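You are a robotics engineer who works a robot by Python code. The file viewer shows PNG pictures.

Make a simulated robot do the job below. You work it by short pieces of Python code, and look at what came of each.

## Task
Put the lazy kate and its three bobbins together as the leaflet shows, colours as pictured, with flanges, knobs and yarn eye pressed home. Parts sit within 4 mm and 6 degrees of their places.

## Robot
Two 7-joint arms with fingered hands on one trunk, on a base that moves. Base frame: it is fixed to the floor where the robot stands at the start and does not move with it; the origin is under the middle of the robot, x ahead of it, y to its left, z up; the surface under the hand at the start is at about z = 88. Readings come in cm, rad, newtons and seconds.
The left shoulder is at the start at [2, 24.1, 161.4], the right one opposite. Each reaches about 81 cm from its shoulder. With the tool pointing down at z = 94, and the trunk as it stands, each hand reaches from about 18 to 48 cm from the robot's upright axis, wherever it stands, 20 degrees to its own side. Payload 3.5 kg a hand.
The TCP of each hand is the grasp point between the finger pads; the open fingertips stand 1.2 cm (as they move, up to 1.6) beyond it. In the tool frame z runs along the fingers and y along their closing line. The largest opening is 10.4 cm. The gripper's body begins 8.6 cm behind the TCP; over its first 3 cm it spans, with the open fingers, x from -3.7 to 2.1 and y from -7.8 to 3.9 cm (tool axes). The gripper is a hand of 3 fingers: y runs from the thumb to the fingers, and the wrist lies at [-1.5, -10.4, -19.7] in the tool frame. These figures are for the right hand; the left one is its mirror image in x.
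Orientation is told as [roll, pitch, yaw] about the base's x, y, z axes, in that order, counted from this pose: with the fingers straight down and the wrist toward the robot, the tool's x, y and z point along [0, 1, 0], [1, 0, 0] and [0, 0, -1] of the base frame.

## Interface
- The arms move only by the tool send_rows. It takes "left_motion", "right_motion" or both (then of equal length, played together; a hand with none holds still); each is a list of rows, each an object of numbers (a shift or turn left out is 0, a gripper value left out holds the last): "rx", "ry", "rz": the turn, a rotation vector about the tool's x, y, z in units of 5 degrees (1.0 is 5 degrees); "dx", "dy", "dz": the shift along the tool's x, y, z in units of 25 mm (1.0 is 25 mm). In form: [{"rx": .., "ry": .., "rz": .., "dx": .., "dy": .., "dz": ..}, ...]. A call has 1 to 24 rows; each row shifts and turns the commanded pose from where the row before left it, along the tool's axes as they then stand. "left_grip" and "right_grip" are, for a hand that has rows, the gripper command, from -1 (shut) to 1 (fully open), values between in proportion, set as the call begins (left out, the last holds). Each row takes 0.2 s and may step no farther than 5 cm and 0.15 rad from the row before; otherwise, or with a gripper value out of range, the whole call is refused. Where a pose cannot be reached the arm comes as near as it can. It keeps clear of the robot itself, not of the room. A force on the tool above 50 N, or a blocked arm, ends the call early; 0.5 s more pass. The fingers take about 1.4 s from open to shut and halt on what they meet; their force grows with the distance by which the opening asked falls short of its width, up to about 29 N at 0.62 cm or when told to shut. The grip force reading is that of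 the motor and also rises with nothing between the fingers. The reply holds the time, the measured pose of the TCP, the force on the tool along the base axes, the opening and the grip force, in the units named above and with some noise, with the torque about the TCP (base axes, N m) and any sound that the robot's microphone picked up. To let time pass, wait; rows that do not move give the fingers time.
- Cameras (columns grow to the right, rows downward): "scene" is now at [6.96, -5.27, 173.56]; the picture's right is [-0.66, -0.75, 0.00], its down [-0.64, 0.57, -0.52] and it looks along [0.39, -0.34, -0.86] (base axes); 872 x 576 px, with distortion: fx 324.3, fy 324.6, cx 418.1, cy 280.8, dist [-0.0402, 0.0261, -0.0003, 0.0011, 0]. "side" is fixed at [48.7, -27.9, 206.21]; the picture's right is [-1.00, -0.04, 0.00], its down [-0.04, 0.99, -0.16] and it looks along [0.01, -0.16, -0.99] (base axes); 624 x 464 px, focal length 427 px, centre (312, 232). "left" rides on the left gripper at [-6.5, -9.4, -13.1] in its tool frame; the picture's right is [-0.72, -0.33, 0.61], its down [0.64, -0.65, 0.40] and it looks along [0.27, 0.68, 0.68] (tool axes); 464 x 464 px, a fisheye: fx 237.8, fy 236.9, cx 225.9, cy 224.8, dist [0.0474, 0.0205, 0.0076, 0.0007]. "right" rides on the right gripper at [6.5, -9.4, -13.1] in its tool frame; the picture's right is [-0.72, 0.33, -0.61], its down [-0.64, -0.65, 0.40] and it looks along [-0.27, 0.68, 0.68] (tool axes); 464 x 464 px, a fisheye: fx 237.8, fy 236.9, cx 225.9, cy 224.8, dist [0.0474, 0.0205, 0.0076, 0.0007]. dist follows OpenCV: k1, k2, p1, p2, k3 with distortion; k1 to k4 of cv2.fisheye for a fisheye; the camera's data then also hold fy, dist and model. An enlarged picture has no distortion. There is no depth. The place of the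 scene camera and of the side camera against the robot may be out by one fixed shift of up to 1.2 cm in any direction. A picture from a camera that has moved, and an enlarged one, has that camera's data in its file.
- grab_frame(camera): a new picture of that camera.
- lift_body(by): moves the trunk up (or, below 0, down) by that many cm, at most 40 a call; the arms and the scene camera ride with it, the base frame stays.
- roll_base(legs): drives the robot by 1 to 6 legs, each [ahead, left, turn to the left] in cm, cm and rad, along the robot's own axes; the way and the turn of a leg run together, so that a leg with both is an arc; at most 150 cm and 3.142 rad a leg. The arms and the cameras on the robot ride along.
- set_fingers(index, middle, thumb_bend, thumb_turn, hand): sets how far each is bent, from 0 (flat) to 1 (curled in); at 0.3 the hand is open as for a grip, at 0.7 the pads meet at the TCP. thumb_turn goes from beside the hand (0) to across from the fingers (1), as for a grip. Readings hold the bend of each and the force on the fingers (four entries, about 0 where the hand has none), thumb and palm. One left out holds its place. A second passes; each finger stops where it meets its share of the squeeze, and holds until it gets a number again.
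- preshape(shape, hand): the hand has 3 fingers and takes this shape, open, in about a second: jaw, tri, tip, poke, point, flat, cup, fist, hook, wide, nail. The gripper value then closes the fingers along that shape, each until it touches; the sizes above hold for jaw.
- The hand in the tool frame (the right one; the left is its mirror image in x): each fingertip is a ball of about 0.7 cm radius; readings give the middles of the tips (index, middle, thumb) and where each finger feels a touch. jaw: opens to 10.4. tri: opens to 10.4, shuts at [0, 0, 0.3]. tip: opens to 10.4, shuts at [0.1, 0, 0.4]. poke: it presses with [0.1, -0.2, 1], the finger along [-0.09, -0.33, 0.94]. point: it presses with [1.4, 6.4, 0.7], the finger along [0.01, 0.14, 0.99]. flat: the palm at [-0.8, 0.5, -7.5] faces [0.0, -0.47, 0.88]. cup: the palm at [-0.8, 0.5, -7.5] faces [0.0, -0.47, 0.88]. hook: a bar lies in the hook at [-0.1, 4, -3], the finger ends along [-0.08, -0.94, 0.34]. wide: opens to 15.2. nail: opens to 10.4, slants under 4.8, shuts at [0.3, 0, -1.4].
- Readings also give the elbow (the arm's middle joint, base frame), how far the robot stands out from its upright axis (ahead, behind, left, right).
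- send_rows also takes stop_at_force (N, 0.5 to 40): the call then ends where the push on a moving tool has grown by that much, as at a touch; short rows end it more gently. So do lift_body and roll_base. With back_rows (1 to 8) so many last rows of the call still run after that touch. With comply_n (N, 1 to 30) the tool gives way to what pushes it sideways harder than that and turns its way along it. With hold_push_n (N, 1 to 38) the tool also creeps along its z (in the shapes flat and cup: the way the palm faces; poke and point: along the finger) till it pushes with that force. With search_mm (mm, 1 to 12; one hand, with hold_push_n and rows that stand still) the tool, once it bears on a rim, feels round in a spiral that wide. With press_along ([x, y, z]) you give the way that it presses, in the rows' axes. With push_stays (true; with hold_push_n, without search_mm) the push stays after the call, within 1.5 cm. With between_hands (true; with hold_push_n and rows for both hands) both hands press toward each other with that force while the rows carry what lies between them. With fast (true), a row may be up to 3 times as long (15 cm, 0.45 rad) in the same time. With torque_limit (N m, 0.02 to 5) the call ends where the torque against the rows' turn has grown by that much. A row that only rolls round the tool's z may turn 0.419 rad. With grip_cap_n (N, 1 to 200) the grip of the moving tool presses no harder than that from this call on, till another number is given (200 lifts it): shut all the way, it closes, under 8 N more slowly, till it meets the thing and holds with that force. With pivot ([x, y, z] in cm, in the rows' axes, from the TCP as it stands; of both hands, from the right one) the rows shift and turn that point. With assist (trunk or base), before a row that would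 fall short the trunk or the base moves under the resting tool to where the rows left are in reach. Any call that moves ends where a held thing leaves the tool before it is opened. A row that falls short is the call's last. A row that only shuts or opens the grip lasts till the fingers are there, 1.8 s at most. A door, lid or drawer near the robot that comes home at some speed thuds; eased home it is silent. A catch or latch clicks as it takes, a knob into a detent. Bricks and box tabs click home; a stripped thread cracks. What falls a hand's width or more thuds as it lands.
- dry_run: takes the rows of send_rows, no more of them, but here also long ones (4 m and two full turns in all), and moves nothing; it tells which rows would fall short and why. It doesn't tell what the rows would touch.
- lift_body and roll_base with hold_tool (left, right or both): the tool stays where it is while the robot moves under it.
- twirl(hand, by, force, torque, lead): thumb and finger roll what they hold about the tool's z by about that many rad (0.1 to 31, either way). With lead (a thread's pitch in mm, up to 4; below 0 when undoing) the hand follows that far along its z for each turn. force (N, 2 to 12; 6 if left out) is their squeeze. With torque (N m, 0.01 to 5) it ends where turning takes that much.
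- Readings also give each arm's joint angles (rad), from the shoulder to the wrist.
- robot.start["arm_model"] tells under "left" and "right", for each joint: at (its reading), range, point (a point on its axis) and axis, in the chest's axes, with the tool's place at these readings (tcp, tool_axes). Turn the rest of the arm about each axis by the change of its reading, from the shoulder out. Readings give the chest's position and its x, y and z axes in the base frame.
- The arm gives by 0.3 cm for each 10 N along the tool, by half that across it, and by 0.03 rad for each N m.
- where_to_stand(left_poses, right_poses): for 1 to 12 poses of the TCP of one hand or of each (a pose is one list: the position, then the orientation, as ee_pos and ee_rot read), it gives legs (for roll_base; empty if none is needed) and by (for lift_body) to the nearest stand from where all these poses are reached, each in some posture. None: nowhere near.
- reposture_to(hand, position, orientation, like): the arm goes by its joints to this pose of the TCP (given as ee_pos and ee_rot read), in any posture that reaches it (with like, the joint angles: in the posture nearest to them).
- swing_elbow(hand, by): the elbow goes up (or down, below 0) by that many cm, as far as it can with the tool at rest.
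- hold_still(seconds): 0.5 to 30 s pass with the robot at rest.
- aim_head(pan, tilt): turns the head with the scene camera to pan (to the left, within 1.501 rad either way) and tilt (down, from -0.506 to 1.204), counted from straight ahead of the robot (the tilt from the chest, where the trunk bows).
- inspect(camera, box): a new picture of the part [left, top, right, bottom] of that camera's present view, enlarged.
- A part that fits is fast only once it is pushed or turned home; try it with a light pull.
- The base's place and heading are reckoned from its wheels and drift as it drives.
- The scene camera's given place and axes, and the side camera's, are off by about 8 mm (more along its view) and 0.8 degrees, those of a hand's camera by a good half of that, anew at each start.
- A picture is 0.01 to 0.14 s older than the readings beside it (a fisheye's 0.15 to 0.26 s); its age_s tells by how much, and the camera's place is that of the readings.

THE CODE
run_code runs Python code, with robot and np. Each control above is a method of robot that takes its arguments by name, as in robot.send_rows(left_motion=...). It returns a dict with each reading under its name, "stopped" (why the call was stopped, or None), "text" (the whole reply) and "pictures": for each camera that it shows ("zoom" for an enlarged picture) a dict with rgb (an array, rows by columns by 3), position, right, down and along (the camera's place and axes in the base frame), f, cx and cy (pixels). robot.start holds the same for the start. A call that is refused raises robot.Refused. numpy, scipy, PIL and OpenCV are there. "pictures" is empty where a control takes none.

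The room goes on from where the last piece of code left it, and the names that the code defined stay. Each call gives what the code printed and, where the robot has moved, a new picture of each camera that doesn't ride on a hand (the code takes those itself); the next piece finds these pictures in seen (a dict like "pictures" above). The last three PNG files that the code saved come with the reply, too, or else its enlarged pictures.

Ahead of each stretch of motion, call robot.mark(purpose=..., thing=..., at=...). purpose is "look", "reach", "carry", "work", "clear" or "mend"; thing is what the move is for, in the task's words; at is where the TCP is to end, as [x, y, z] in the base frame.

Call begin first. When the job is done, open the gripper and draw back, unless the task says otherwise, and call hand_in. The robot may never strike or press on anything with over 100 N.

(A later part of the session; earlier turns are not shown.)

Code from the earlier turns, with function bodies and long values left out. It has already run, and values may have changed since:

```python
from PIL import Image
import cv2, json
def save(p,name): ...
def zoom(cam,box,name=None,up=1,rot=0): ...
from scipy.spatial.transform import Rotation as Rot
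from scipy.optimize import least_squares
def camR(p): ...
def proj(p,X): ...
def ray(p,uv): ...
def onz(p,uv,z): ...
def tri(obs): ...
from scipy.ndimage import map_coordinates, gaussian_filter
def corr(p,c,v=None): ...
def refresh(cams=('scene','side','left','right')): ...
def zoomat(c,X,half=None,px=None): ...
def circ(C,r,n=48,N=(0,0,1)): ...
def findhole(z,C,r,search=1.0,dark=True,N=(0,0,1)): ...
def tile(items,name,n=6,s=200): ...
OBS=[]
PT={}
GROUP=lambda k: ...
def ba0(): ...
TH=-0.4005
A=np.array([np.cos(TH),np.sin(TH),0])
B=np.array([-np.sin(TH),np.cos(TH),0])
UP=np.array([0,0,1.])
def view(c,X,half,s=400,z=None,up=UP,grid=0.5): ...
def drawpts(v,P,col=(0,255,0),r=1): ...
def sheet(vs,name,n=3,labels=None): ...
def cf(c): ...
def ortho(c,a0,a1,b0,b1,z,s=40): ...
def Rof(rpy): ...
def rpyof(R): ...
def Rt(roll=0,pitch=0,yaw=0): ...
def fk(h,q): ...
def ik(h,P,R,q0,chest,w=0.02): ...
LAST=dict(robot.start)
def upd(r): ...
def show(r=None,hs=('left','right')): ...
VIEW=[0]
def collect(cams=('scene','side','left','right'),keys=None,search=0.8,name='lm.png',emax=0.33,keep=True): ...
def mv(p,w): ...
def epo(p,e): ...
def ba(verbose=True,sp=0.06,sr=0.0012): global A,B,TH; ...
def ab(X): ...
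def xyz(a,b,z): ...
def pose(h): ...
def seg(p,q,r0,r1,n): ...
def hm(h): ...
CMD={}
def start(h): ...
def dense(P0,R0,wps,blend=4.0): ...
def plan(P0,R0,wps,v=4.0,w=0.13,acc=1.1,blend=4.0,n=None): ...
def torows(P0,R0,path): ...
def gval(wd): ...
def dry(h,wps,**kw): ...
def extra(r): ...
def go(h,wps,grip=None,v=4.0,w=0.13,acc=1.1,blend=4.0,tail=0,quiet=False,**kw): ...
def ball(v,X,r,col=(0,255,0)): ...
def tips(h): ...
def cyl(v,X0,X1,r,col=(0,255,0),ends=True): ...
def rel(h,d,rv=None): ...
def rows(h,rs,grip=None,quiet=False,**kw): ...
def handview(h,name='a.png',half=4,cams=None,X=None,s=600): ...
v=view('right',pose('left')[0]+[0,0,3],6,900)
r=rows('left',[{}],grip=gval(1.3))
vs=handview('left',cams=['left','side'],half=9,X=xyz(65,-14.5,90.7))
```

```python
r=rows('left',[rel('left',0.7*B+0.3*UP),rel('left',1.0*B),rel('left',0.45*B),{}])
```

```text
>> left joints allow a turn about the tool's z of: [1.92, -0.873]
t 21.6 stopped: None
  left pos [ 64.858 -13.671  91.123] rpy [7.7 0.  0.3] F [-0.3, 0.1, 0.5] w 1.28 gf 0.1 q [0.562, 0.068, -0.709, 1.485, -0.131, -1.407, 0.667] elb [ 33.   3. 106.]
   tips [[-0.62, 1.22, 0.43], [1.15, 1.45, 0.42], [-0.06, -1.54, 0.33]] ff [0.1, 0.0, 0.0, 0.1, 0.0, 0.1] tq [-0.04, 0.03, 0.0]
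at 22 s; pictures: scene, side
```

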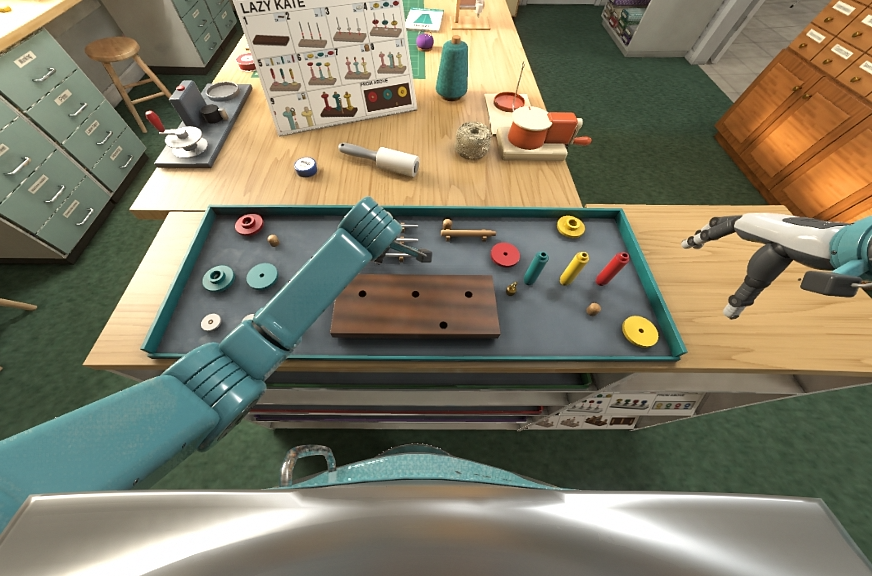

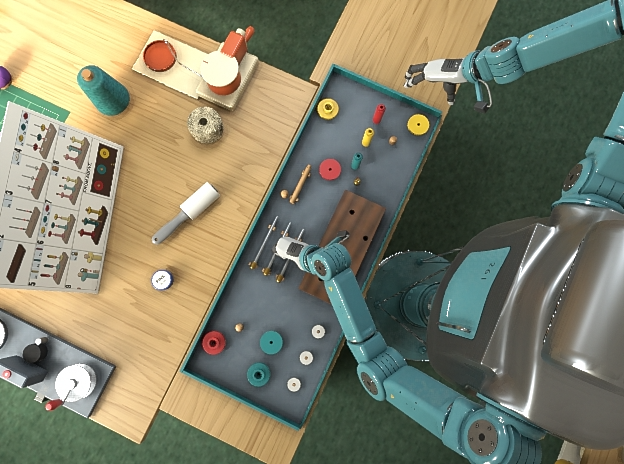

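```python
r=rows('left',[rel('left',-0.13*UP+0.08*A)])
```

```text
>> left joints allow a turn about the tool's z of: [1.92, -0.873]
t 22.0 stopped: None
  left pos [ 64.951 -13.686  90.903] rpy [7.7 0.  0.3] F [-0.1, 0.0, 0.3] w 1.28 gf 0.1 q [0.562, 0.066, -0.709, 1.478, -0.131, -1.401, 0.667] elb [ 33.   3. 106.]
   tips [[-0.62, 1.22, 0.43], [1.15, 1.45, 0.42], [-0.06, -1.54, 0.33]] ff [0.1, 0.0, 0.1, 0.1, 0.0, 0.0] tq [0.01, 0.01, 0.01]
at 22 s; pictures: scene, side
```

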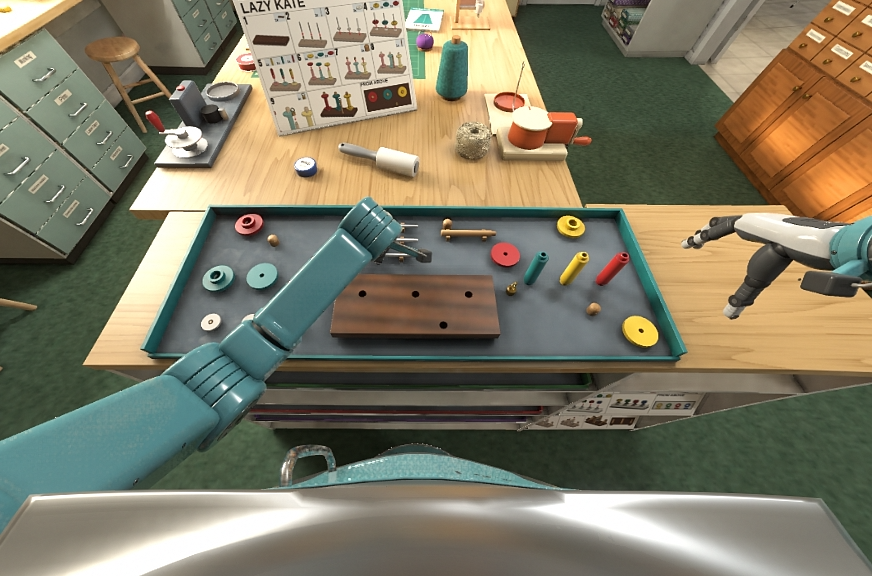

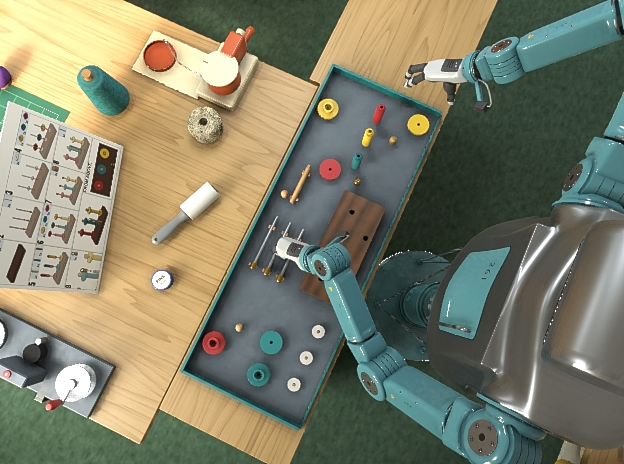

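```python
r=rows('left',[{}],grip=-1,grip_cap_n=10); print(r.get('left_touch'),r['left_bend'])
handview('left');
```

```text
>> left joints allow a turn about the tool's z of: [1.92, -0.873]
t 23.2 stopped: None
  left pos [ 64.972 -13.634  90.873] rpy [ 7.7 -0.1  0.3] F [-0.6, -0.3, 0.2] w 0.45 gf 10.4 q [0.562, 0.068, -0.707, 1.478, -0.131, -1.4, 0.667] elb [ 33.   3. 106.]
   tips [[-0.58, 0.82, 0.38], [1.11, 1.1, 0.38], [0.0, -0.96, 0.28]] ff [6.0, 3.0, 0.1, 0.1, 8.7, 0.0] tq [0.0, 0.02, 0.0]
[[-0.66, 0.4, 0.42], [1.14, 0.4, 0.49], [-0.01, -0.27, 0.28]] [0.69, 0.68, 0.69, 1.0]
at 23 s; pictures: scene, side, a.png
```

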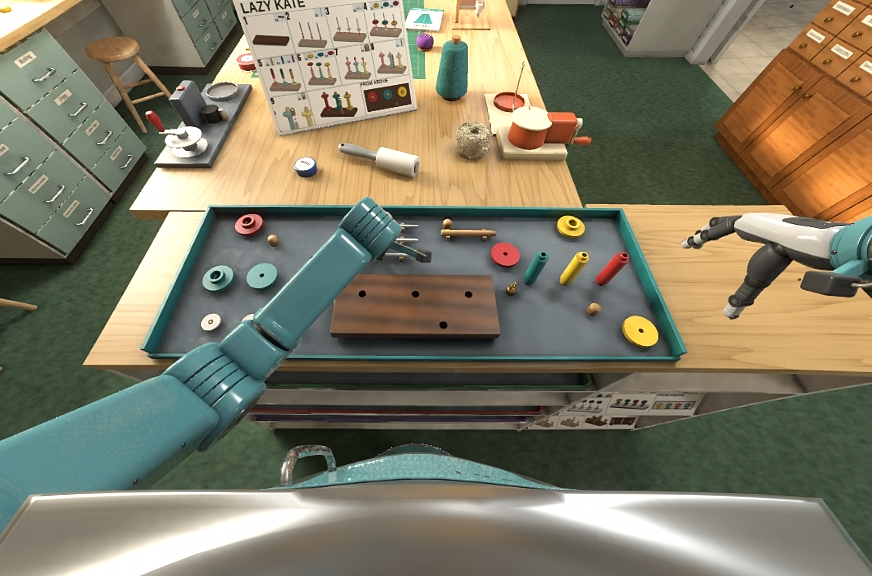

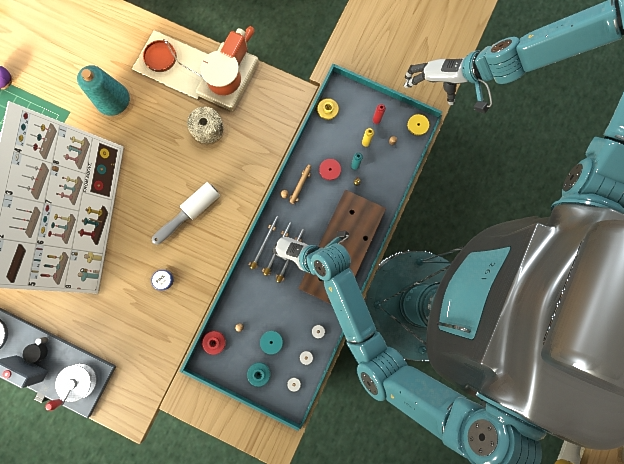

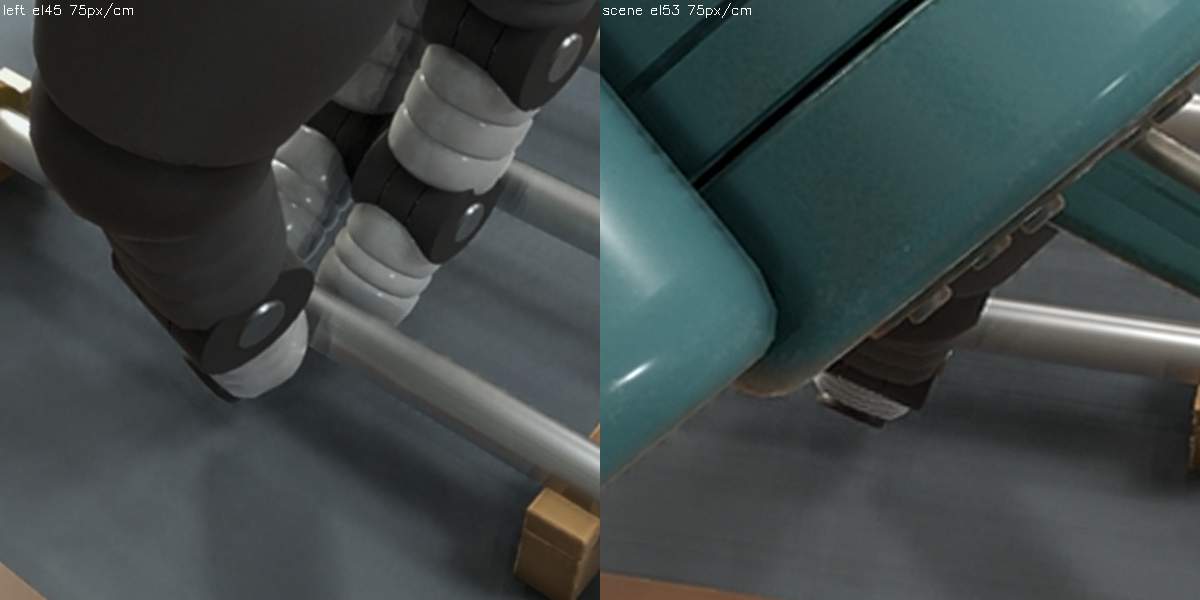

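```python
robot.mark(purpose='carry',thing='first rod',at=list(xyz(54.775,-31.02,101)))
P,Rr=pose('left'); RODREL=(Rr.T@(xyz(64.95,-5.35,90.6)-P),Rr.T@(-B))
r=go('left',[(P+2.5*UP,Rr)],v=1.2,acc=0.5); print(r.get('left_touch'),LAST['left_finger forces'],LAST['left_fingertips'])
handview('left',cams=['left','side'],half=9);
```

```text
>> left joints allow a turn about the tool's z of: [1.92, -1.047]
5 rows; miss [-0.064  0.049 -0.07 ] [-0.03  0.07 -0.46]
t 24.7 stopped: None
  left pos [ 64.908 -13.585  93.303] rpy [ 7.7 -0.1 -0.1] F [-0.3, 0.1, -0.6] w 0.37 gf 10.2 q [0.579, 0.072, -0.695, 1.543, -0.112, -1.47, 0.634] elb [ 33.   3. 107.]
[[-0.49, 0.36, 0.28], [1.01, 0.41, 0.62], [0.04, -0.27, 0.39]] [5.9, 2.0, 0.0, 0.0, 7.5, 0.0] [[-0.58, 0.82, 0.38], [1.13, 0.83, 0.26], [0.0, -0.96, 0.28]]
at 25 s; pictures: scene, side, a.png
```

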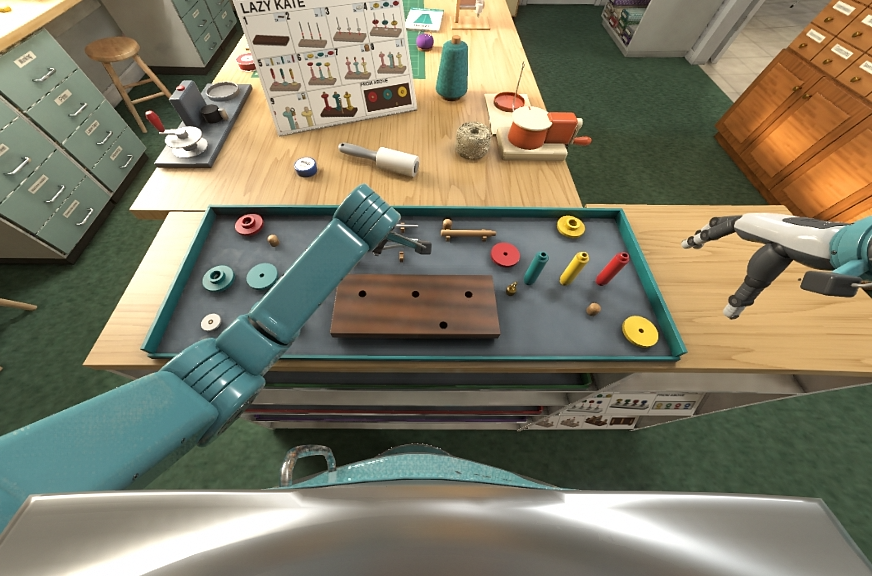

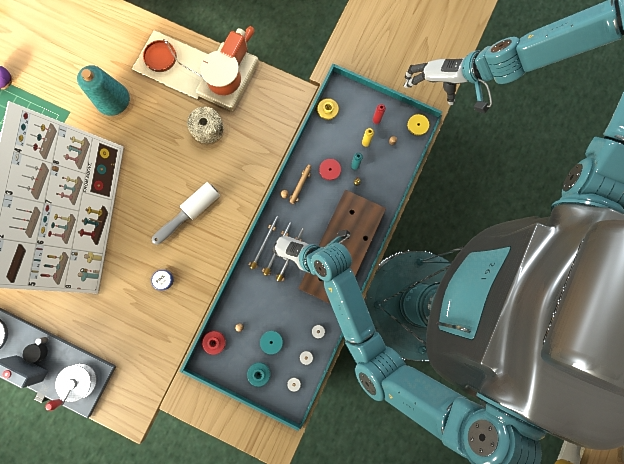

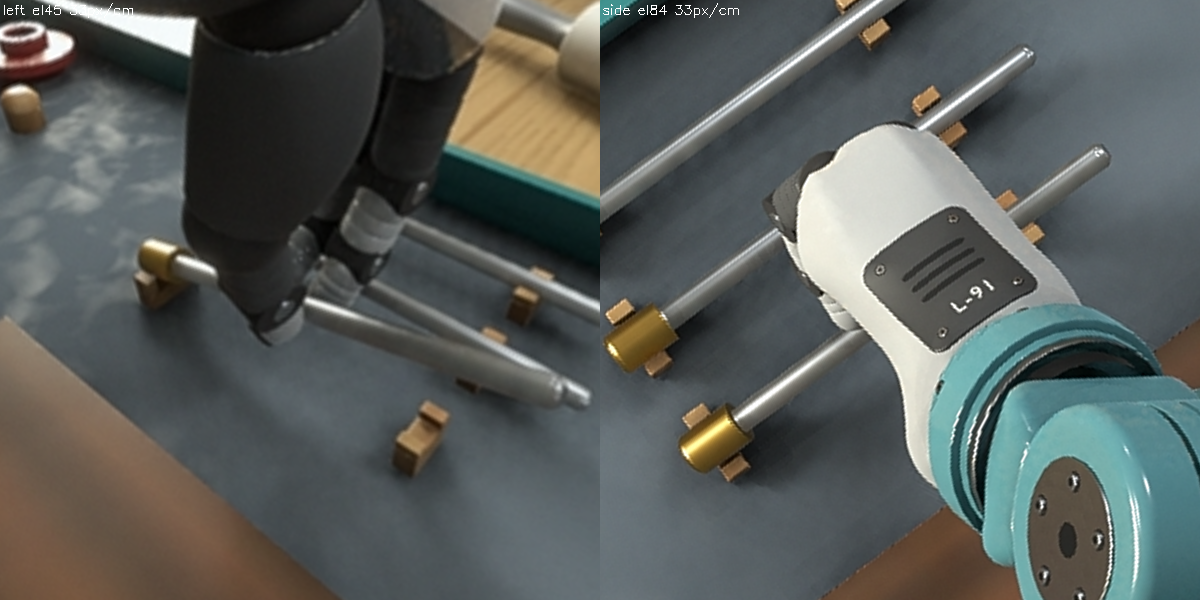

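```python
def fitline(c,X0,X1,segs,search=0.6,s=700,draw=True):
    """axis X0->X1 guess; segs=[(s0,s1,r)] along it. Returns view, two rays on the axis' picture"""
    X0=np.array(X0,float);X1=np.array(X1,float);Ln=np.linalg.norm(X1-X0);d=(X1-X0)/Ln
    lo=min(q[0] for q in segs);hi=max(q[1] for q in segs)
    v=view(c,X0+d*(lo+hi)/2,(hi-lo)/2+search+1.2,s)
    if v is None: return None
    n=np.cross(d,X0-v['position']);n/=np.linalg.norm(n)
    img=np.log(gaussian_filter(v['rgb'].astype(float),(0.8,0.8,0))+25); valid=cv2.erode((v['rgb'].sum(2)>0).astype(np.uint8),np.ones((9,9),np.uint8)).astype(float)
    ss=np.concatenate([np.arange(a,b,0.1) for a,b,r in segs]); rr=np.concatenate([np.full(len(np.arange(a,b,0.1)),r) for a,b,r in segs])
    st=0.01; off=np.arange(-search-rr.max()-0.1,search+rr.max()+0.1,st)
    G=X0+ss[:,None,None]*d+off[None,:,None]*n; uv=proj(v,G.reshape(-1,3)).reshape(len(ss),len(off),2)
    I=np.stack([map_coordinates(img[...,k],[uv[...,1],uv[...,0]],order=1,mode='nearest') for k in range(3)],-1)
    ok=map_coordinates(valid,[uv[...,1],uv[...,0]],order=0,mode='constant')
    g=np.linalg.norm(np.gradient(gaussian_filter(I,(1,1,0)),axis=1),axis=2)/st*ok; g=np.sqrt(g+0.3)
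    def score(o0,o1):
        o=o0[...,None]+(o1-o0)[...,None]*(ss-lo)/(hi-lo); ii=np.broadcast_to(np.arange(len(ss)),o.shape)
        a=map_coordinates(g,[ii,(o-rr-off[0])/st],order=1,mode='nearest'); b=map_coordinates(g,[ii,(o+rr-off[0])/st],order=1,mode='nearest')
        return np.sqrt(a*b).mean(-1)
    t=np.arange(-search,search+1e-6,0.03); o0,o1=np.meshgrid(t,t); sc=score(o0,o1); i=sc.argmax(); b0,b1=o0.flat[i],o1.flat[i]
    t=np.arange(-0.04,0.041,0.004); o0,o1=np.meshgrid(b0+t,b1+t); s2=score(o0,o1); i=s2.argmax(); b0,b1=o0.flat[i],o1.flat[i]
    Y0=X0+lo*d+b0*n; Y1=X0+hi*d+b1*n
    N=np.cross(Y0-v['position'],Y1-v['position']); N/=np.linalg.norm(N)
    v['N']=N; v['q']=s2.max()/np.median(sc); v['off']=(b0,b1); v['span']=(lo,hi)
    return v
def axisfit(vs,X0,d,Ln,prior=0.02):
    """3d line from the planes of the views; keeps the place along the axis"""
    e1=np.cross(d,[0.3,0.9,0.31]);e1/=np.linalg.norm(e1);e2=np.cross(d,e1)
    def f(x):
        a=X0+x[0]*e1+x[1]*e2;b=X0+Ln*d+x[2]*e1+x[3]*e2
        return np.r_[[v['N']@(a+(b-a)*t/Ln-v['position']) for v in vs for t in v['span']],prior*x]
    o=least_squares(f,np.zeros(4));x=o.x;a=X0+x[0]*e1+x[1]*e2;b=X0+Ln*d+x[2]*e1+x[3]*e2
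    return a,(b-a)/np.linalg.norm(b-a),o.fun[:-4]
def drawrod(v,F,d,prof=((0,2,0.69),(2,15.85,0.39))):
    for a,b,r in prof:
        cyl(v,F+a*d,F+b*d,r)
P,Rr=pose('left'); G=P+Rr@[0,0.05,0.38]
d=-B*np.cos(0.21)+UP*np.sin(0.21); F=G-8.25*d
vs=[fitline(c,F,F+15.85*d,[(0.3,1.8,0.69),(2.2,15.5,0.39)],0.9) for c in['left','side']]
F,d,res=axisfit(vs,F,d,15.85); print(ab(F),np.degrees(np.arcsin(d[2])),d@A,res,[v['q'] for v in vs])
for v in vs: drawrod(v,F,d)
sheet(vs,'a.png',2)
print('tool',Rr.T@(F+8.25*d-P),Rr.T@d)
```

```text
[65.045 -5.55  90.807] 15.817579951921616 -0.02210872831495098 [-0.  0.  0. -0.] [np.float64(1.3988651850375793), np.float64(1.4885683006439219)]
tool [ 0.065 -0.046  0.258] [-0.917 -0.02  -0.399]
at 25 s; pictures: a.png
```

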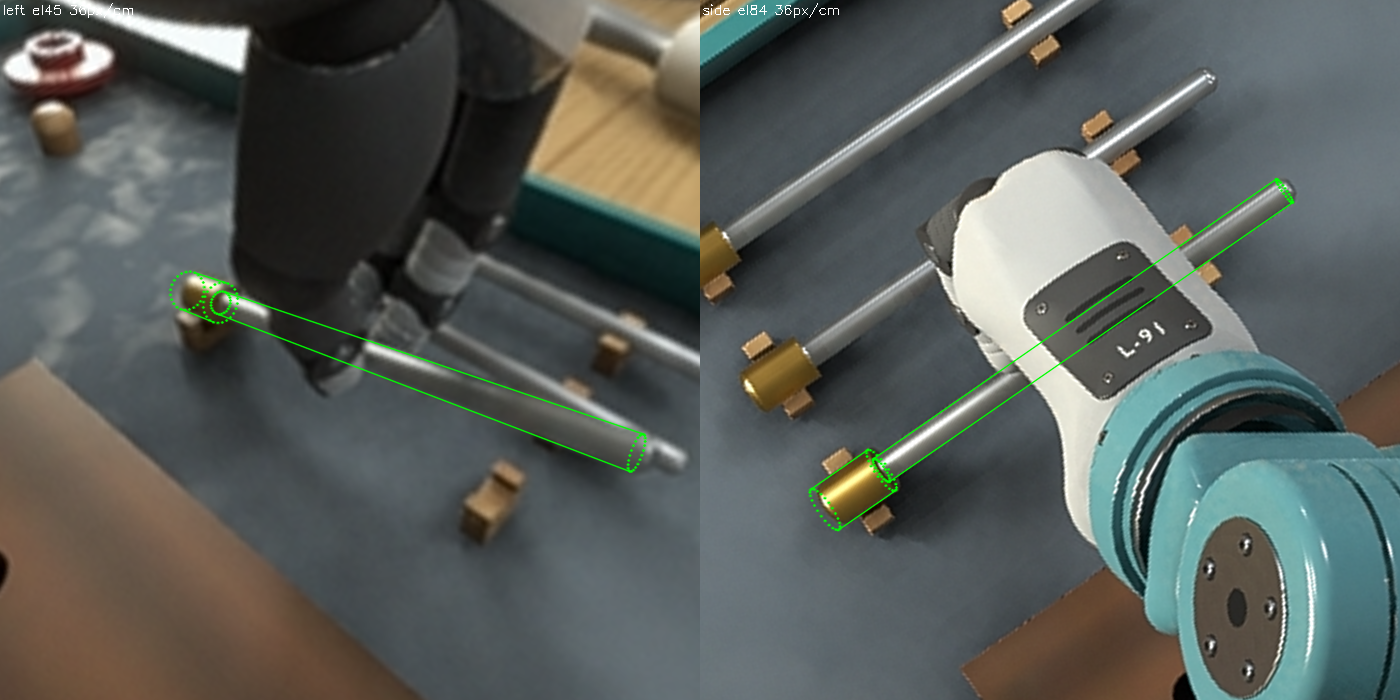

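```python
def gop(h,off,wps,grip=None,v=3.5,w=0.12,acc=0.9,blend=4.0,tail=0,dryrun=False,quiet=False,**kw):
    """like go, but the waypoints are for the point off (tool frame)"""
    P0,R0=start(h); off=np.array(off,float)
    path=[(p-r@off,r) for p,r in plan(P0+R0@off,R0,wps,v,w,acc,blend)]
    rs=torows(P0,R0,path)+[{}]*tail
    if dryrun:
        print(len(rs),'rows',robot.dry_run(**{h+'_motion':rs[:24]})['text'].split('\n')[0]); return path
    for i in range(0,len(rs),24):
        a={h+'_motion':rs[i:i+24]}
        if grip is not None and i==0: a[h+'_grip']=grip
        r=upd(robot.send_rows(**a,**kw)); extra(r)
        if r['stopped']: break
    if r['stopped']: CMD.pop(h,None)
    else: CMD[h]=path[-1]
    P,Rr=pose(h)
    if not quiet:
        print(len(rs),'rows; miss',(ab(P)-ab(path[-1][0])),np.degrees(Rot.from_matrix(Rr@path[-1][1].T).as_rotvec()).round(2)); show(hs=(h,))
        print('   tips',LAST[h+'_fingertips'],'ff',LAST[h+'_finger forces'],'touch',r.get(h+'_touch'))
    return r
def extra(r):
    ks=('t:','left_','right_','trunk','robot x','stands','chest','head','left joints allow','right joints allow')
    t=[l for l in r['text'].split('\n') if not l.startswith(ks)]
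    if t: print('   >>',' | '.join(t))
def align(Rr,dt,target=UP):
    """smallest turn of the tool that brings its axis dt onto target"""
    a=Rr@dt; c=np.cross(a,target); s=np.linalg.norm(c)
    return Rot.from_rotvec(c/max(s,1e-9)*np.arctan2(s,a@target)).as_matrix()@Rr
F=F+0.25*d; Ft=Rr.T@(F-P); dt=Rr.T@d
Rf=align(Rt(-66.5,0,0),dt); print(np.degrees(rpyof(Rf)-[0,0,TH]))
wp=[(xyz(65.05,-5.9,91.3),Rt(-28,0,0),5),(xyz(64,-8,96),Rt(-55,0,0),5),(xyz(55.5,-29.5,96),Rf,3),(PT['h3']+1.0*UP,Rf)]
path=gop('left',Ft,wp,dryrun=True)
for p,rr in path: print(ab(p+rr@Ft),ab(p),np.degrees(np.arcsin((rr@dt)[2])).round(0))
```

```text
[-66.5    1.13  -0.  ]
20 rows every row is in reach
[65.044 -5.838 90.963] [ 64.971 -13.59   93.526] 17.0
[65.045 -5.843 90.991] [ 64.968 -13.46   93.928] 20.0
[65.045 -5.852 91.035] [ 64.963 -13.211  94.567] 24.0
[65.046 -5.863 91.096] [ 64.956 -12.79   95.415] 30.0
[65.047 -5.875 91.162] [ 64.949 -12.242  96.272] 37.0
[65.017 -5.948 91.359] [ 64.913 -11.664  97.187] 44.0
[64.925 -6.141 91.818] [ 64.817 -11.127  98.282] 51.0
[64.769 -6.461 92.549] [ 64.658 -10.645  99.558] 58.0
[64.544 -6.912 93.565] [ 64.432 -10.236 101.021] 64.0
[64.16  -7.747 94.717] [ 64.051 -10.164 102.514] 71.0
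[63.258 -9.91  95.727] [ 63.161 -11.398 103.753] 78.0
[ 61.98  -13.111  96.   ] [ 61.906 -14.146 104.098] 81.0
[ 60.706 -16.333  96.   ] [ 60.656 -17.124 104.126] 83.0
[ 59.432 -19.554  96.   ] [ 59.407 -20.101 104.146] 85.0
[ 58.158 -22.776  96.   ] [ 58.157 -23.078 104.159] 86.0
[ 56.884 -25.998  96.   ] [ 56.907 -26.054 104.164] 88.0
[ 55.773 -28.789  95.721] [ 55.816 -28.644 103.883] 90.0
code32:33: RuntimeWarning: invalid value encountered in arcsin
  for p,rr in path: print(ab(p+rr@Ft),ab(p),np.degrees(np.arcsin((rr@dt)[2])).round(0))
[ 55.12  -30.352  94.501] [ 55.169 -30.141 102.663] nan
[ 54.851 -30.953  93.443] [ 54.9   -30.743 101.604] nan
[ 54.775 -31.125  93.14 ] [ 54.824 -30.915 101.301] nan
at 25 s; pictures: scene, side
```

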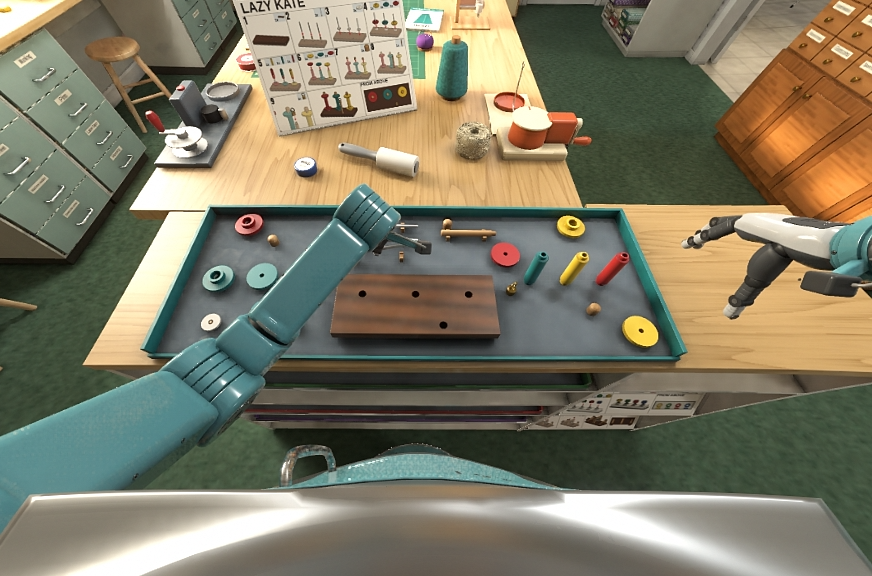

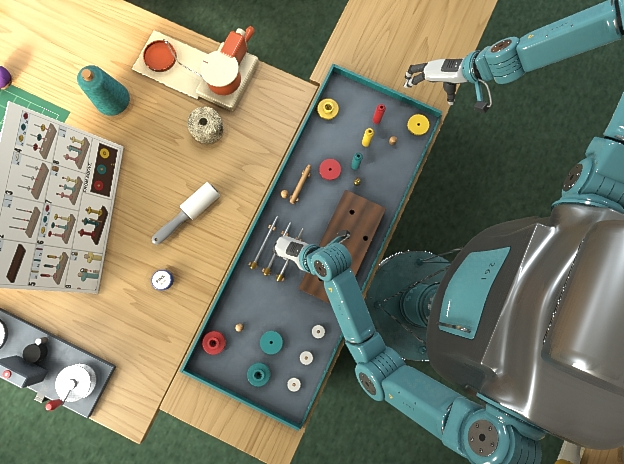

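```python
r=gop('left',Ft,wp)
new=collect(cams=('scene','left')); print([(o['k'],o['cam']) for o in new]); ba()
P,Rr=pose('left'); F=P+Rr@Ft; d=Rr@dt
vs=[view(c,F+4*d,7,600) for c in ['left','scene','side','right']]
for v in vs:
    if v: drawrod(v,F,d,((0,2,0.7),(2,16,0.4)))
sheet(vs,'a.png',2)
```

```text
>> stopped in row 10 (left hand): the held thing left the tool; the commanded pose is now the measured one
20 rows; miss [ 9.856 20.294 -1.828] [ 29.59 -13.67  -0.57]
t 27.0 stopped: stopped in row 10 (left hand): the held thing left the tool; the commanded pose is now the measured one
  left pos [ 64.68  -10.621  99.473] rpy [-33.9   0.1  -0.2] F [0.5, -0.1, 0.5] w 0.0 gf 7.9 q [0.436, 0.356, -0.365, 1.773, 0.646, -1.15, 0.653] elb [ 30.  12. 106.]
   tips [[-0.54, 0.54, 0.43], [1.04, 0.33, 0.43], [0.05, -0.58, 0.26]] ff [0.1, 0.0, 0.0, 0.0, 0.1, 0.1] touch None
[('h1', 'scene'), ('h2', 'scene'), ('h3', 'scene'), ('h4', 'scene'), ('w1', 'scene'), ('w2', 'scene'), ('tU', 'scene'), ('yU', 'scene'), ('rU', 'scene'), ('tB', 'scene'), ('yB', 'scene'), ('rB', 'scene'), ('h1', 'left'), ('tU', 'left'), ('rU', 'left')]
n 152 rms 0.0041 max 0.013 TH -0.4011749578835897 h2 [ 54.775 -21.116  92.14 ] sd [0.205 0.129] 0.14732942234615992
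  left [-0.236 -0.106 -0.394] [ 0.043 -0.123 -0.689] sd [0.126 0.17  0.183]
  right [ 0.5    0.146 -0.009] [-0.31  -0.124  0.08 ] sd [0.157 0.162 0.179]
  scene [-0.108 -1.033 -1.092] [-0.734  0.443 -0.563] sd [0.125 0.204 0.181]
  scene0 [-0.255 -1.211 -1.083] [-0.805  0.461 -0.525] sd [0.196 0.215 0.178]
  side [ 0.401 -0.516 -0.652] [-0.929  0.077  0.286] sd [0.228 0.171 0.188]
  view shifts max [0.281 0.206 0.147 0.023 0.005 0.002] ep {0: array([-0.102, -0.39 , -0.003])}
at 27 s; pictures: scene, side, lm.png, a.png
```

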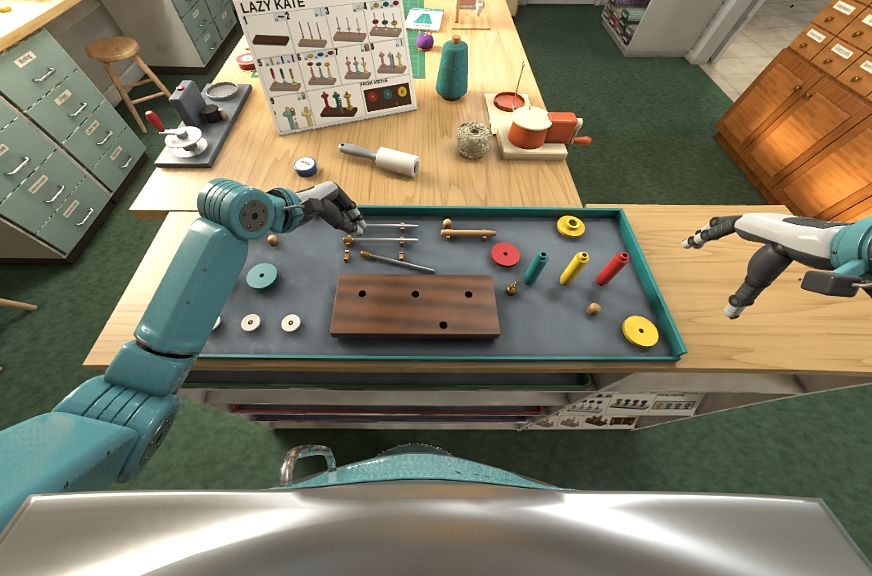

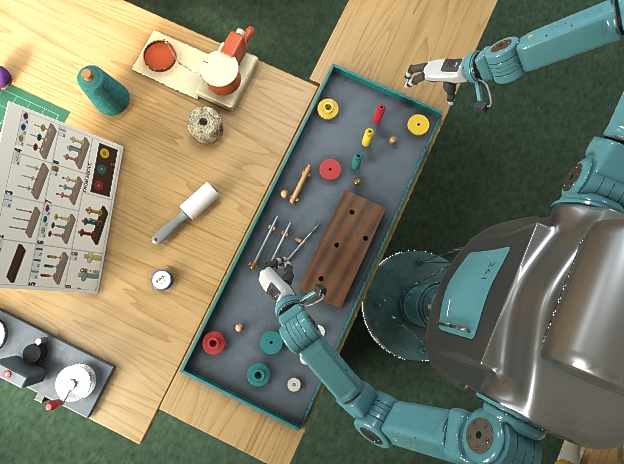

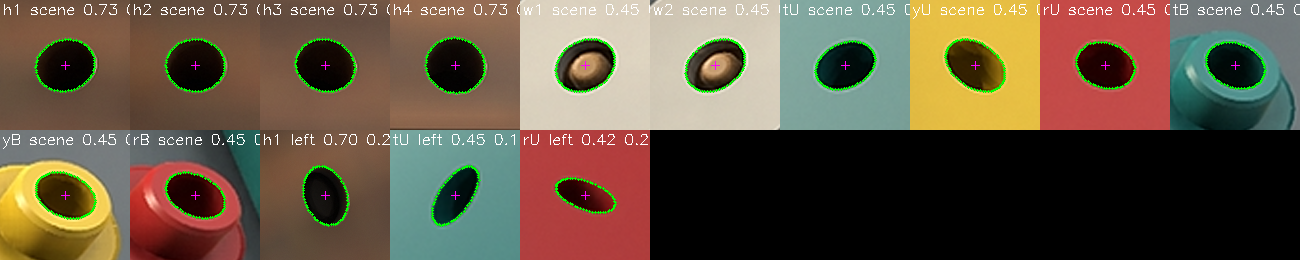

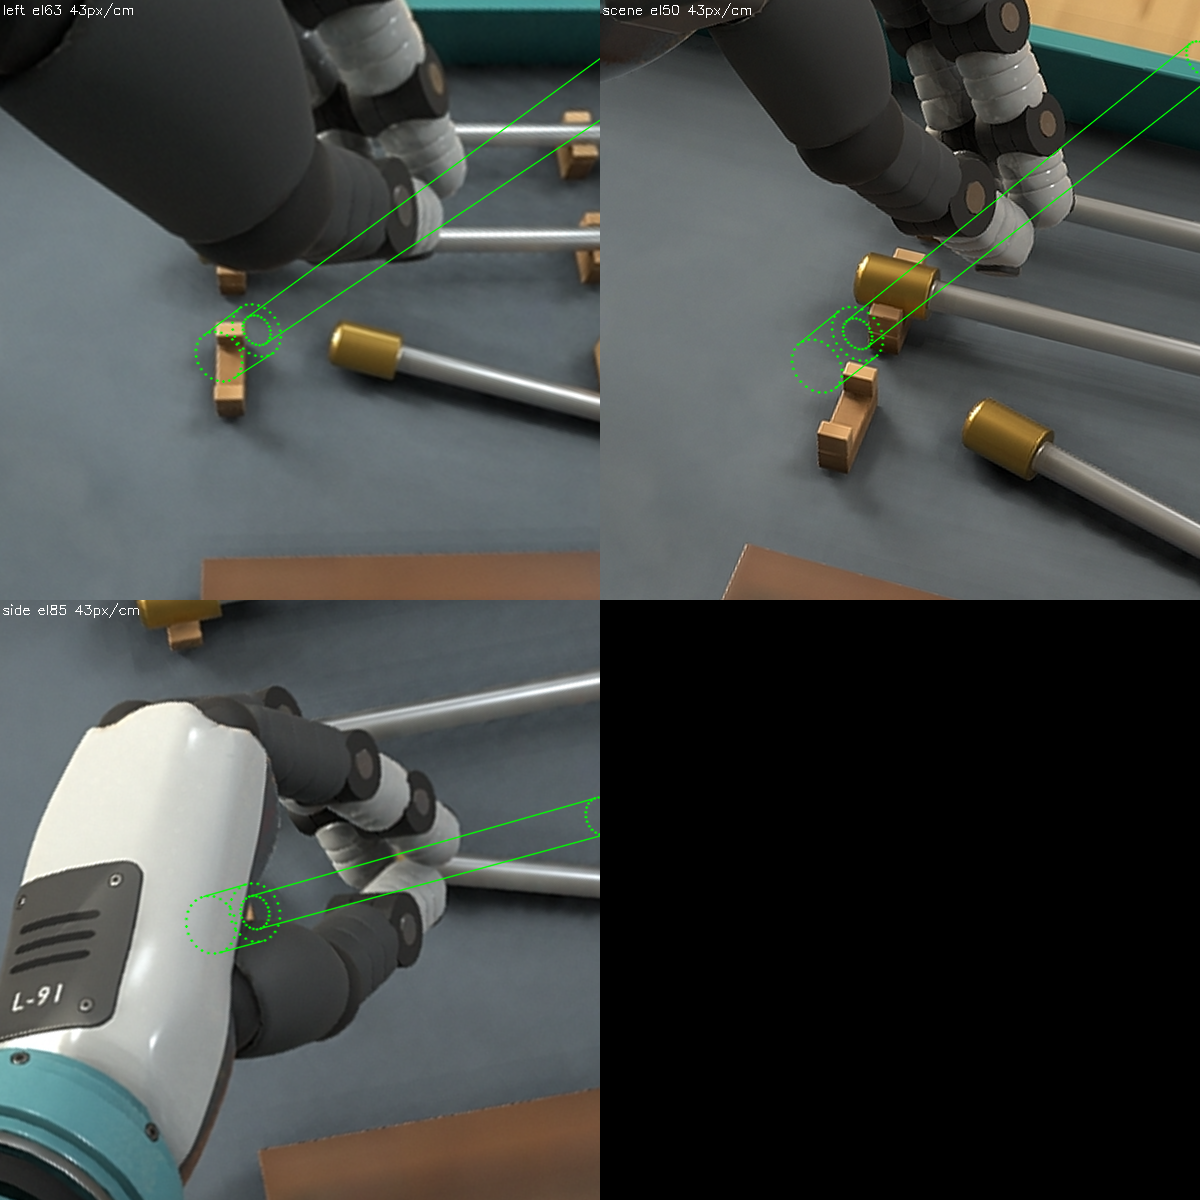

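```python
OBS[:]=[o for o in OBS if o['view']!=VIEW[0]]
robot.mark(purpose='mend',thing='first rod',at=list(xyz(63.5,-15,92)))
r=upd(robot.preshape(shape='nail',hand='left')); extra(r); CMD.clear(); show(hs=('left',)); print(LAST['left_fingertips'],LAST['left_bend'])
new=collect(cams=('scene','left','side'),name=None); print([(o['k'],o['cam']) for o in new]); ba()
ims=[ortho(c,58,76,-4,-28,89.9,28) for c in ['side','scene']]
Image.fromarray(np.hstack(ims)).save('a.png')
P,Rr=pose('left')
vs=[view(c,P+Rr@[0,0,-3],8,660) for c in ['scene','side']]
for v in vs:
    for X in tips('left'): ball(v,X,0.65)
sheet(vs,'b.png',2)
```

```text
t 27.9 stopped: None
  left pos [ 64.563 -10.158  99.131] rpy [-33.9  -0.1   0.1] F [0.0, 0.2, 0.2] w 9.2 gf 0.2 q [0.436, 0.356, -0.365, 1.773, 0.644, -1.15, 0.654] elb [ 30.  12. 106.]
[[-0.13, 5.73, 0.26], [0.91, -0.38, -4.54], [0.04, -5.4, 0.25]] [0.33, 0.92, 0.33, 0.98]
[('h1', 'scene'), ('h2', 'scene'), ('h3', 'scene'), ('h4', 'scene'), ('w1', 'scene'), ('w2', 'scene'), ('tU', 'scene'), ('yU', 'scene'), ('rU', 'scene'), ('tB', 'scene'), ('yB', 'scene'), ('rB', 'scene'), ('h3', 'left'), ('tU', 'left'), ('rU', 'left'), ('h1', 'side'), ('h2', 'side'), ('h3', 'side'), ('h4', 'side'), ('w3', 'side'), ('tU', 'side'), ('yU', 'side'), ('rU', 'side'), ('tB', 'side'), ('yB', 'side'), ('rB', 'side')]
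n 163 rms 0.004 max 0.014 TH -0.4001303376214187 h2 [ 54.775 -21.116  92.14 ] sd [0.198 0.118] 0.10537340583895356
  left [-0.175  0.328  0.027] [ 0.034 -0.273 -0.742] sd [0.115 0.156 0.163]
  right [-0.045  0.064  0.194] [-0.245 -0.127  0.052] sd [0.133 0.157 0.163]
  scene [-0.468 -0.737 -0.756] [-0.692  0.39  -0.613] sd [0.115 0.19  0.163]
  scene0 [-0.486 -0.748 -0.855] [-0.77   0.4   -0.574] sd [0.19  0.201 0.162]
  side [ 0.335 -0.059 -0.329] [-0.931  0.019  0.229] sd [0.217 0.152 0.169]
  view shifts max [0.085 0.134 0.119 0.002 0.002 0.001] ep {0: array([-0.017, -0.376, -0.003])}
Traceback (most recent call last):
  File "code34", line 6, in <module>
    ims=[ortho(c,58,76,-4,-28,89.9,28) for c in ['side','scene']]
         ~~~~~^^^^^^^^^^^^^^^^^^^^^^^^
  File "code11", line 10, in ortho
    im=cv2.remap(zz['rgb'],uv[...,0],uv[...,1],cv2.INTER_CUBIC)
cv2.error: OpenCV(4.12.0) /io/opencv/modules/imgproc/src/imgwarp.cpp:1703: error: (-215:Assertion failed) !_map1.empty() in function 'remap'
at 38 s; pictures: scene, side, 363_zoom.png, 364_zoom.png, 365_zoom.png
```

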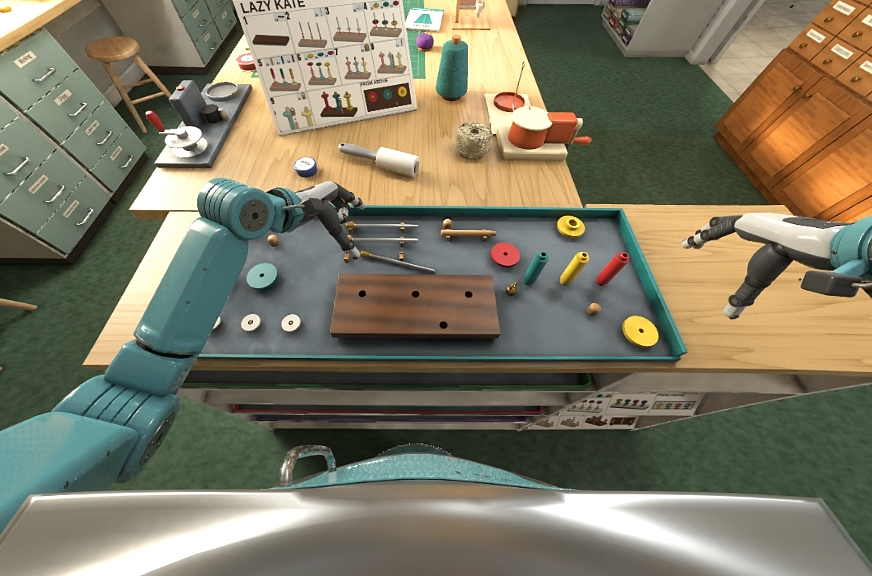

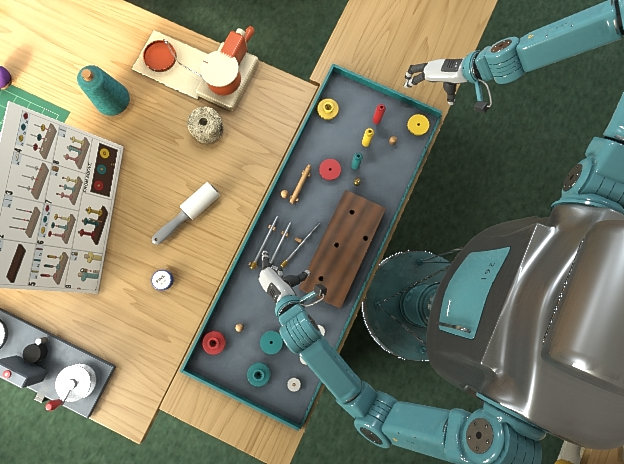

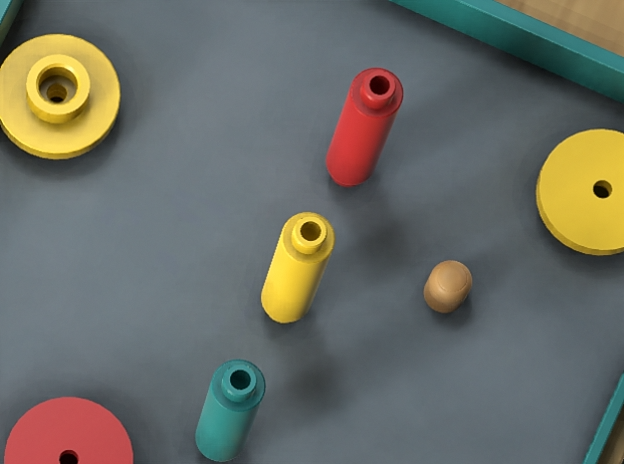

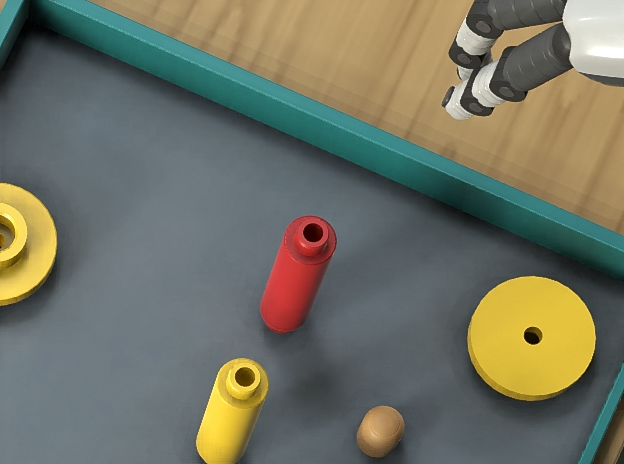

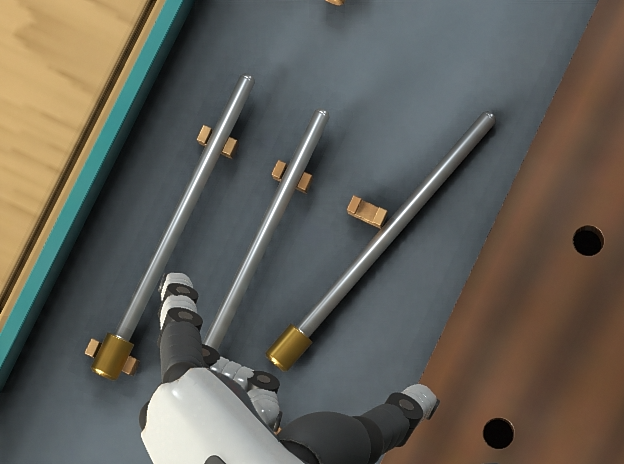

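```python
refresh()
ims=[ortho(c,58,76,-28,-4,89.9,28) for c in ['side','scene']]
Image.fromarray(np.hstack(ims)).save('a.png')
P,Rr=pose('left')
T=tips('left')
vs=[view(c,X,2.5,440,up=Rr@[0,0,-1.]) for X in (T[0],T[2]) for c in ['scene','side','left']]
for v in vs:
    for X in T: ball(v,X,0.65)
sheet(vs,'b.png',3)
```

```text
at 43 s; pictures: a.png, b.png
```

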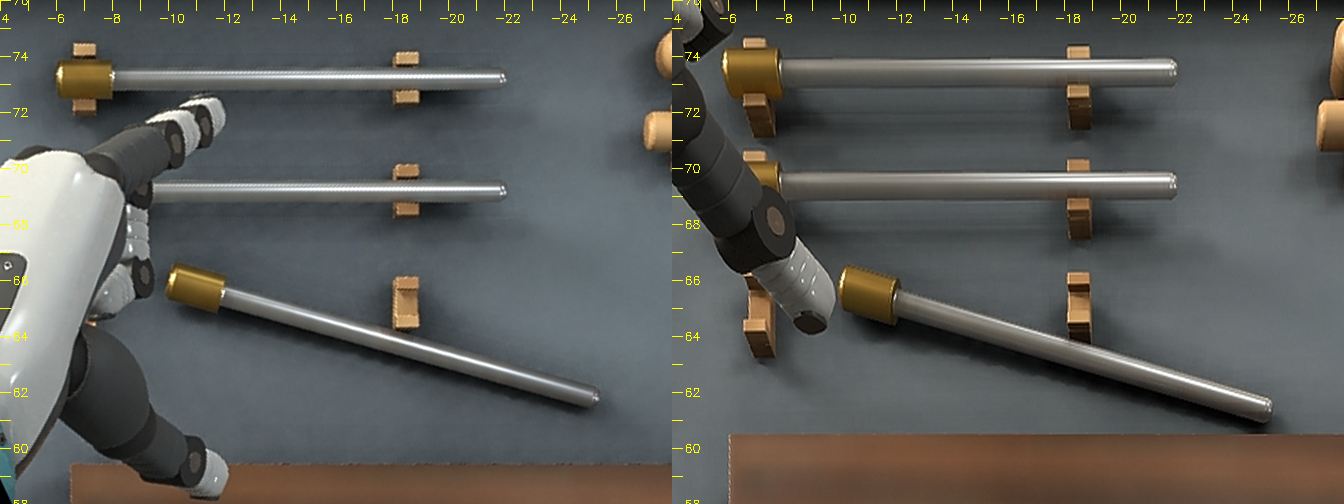

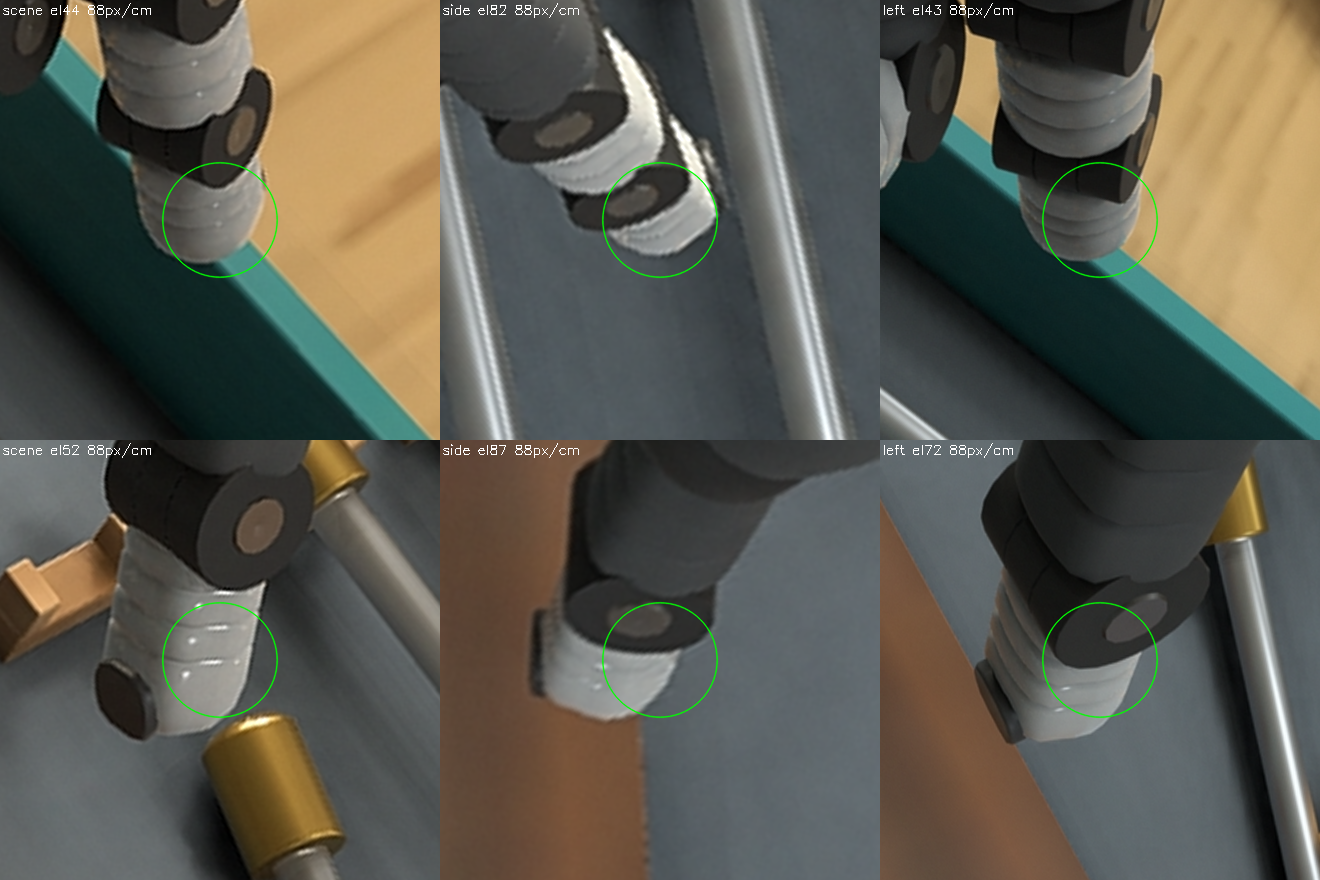

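```python
SEG=[(0.3,1.8,0.7),(2.3,15.6,0.4)]
def measrod(F,d,cams,search=0.6,segs=SEG,name='a.png',Ln=16,prof=((0,2,0.7),(2,16,0.4)),prior=0.02):
    refresh(cams); vs=[fitline(c,F,F+Ln*d,segs[c] if isinstance(segs,dict) else segs,search) for c in cams]; vs=[v for v in vs if v is not None]
    F,d,res=axisfit(vs,F,d,Ln,prior); print('F',ab(F),'d',np.array([d@A,d@B,d[2]]),'res',res,'q',[round(float(v['q']),2) for v in vs])
    for v in vs: drawrod(v,F,d,prof)
    if name: sheet(vs,name,min(len(vs),2))
    return F,d
F=xyz(65.95,-10.0,90.0); d=xyz(61.7,-25.35,89.7)-F; d/=np.linalg.norm(d)
F1,d1=measrod(F,d,['side','scene','left'])
print(ab(F1+16*d1))
```

```text
F [65.849 -9.962 89.494] d [-0.266 -0.964 -0.02 ] res [-0.068 -0.039 -0.147 -0.085  0.209  0.121] q [1.88, 1.69, 1.49]
[ 61.6   -25.384  89.174]
at 46 s; pictures: a.png
```

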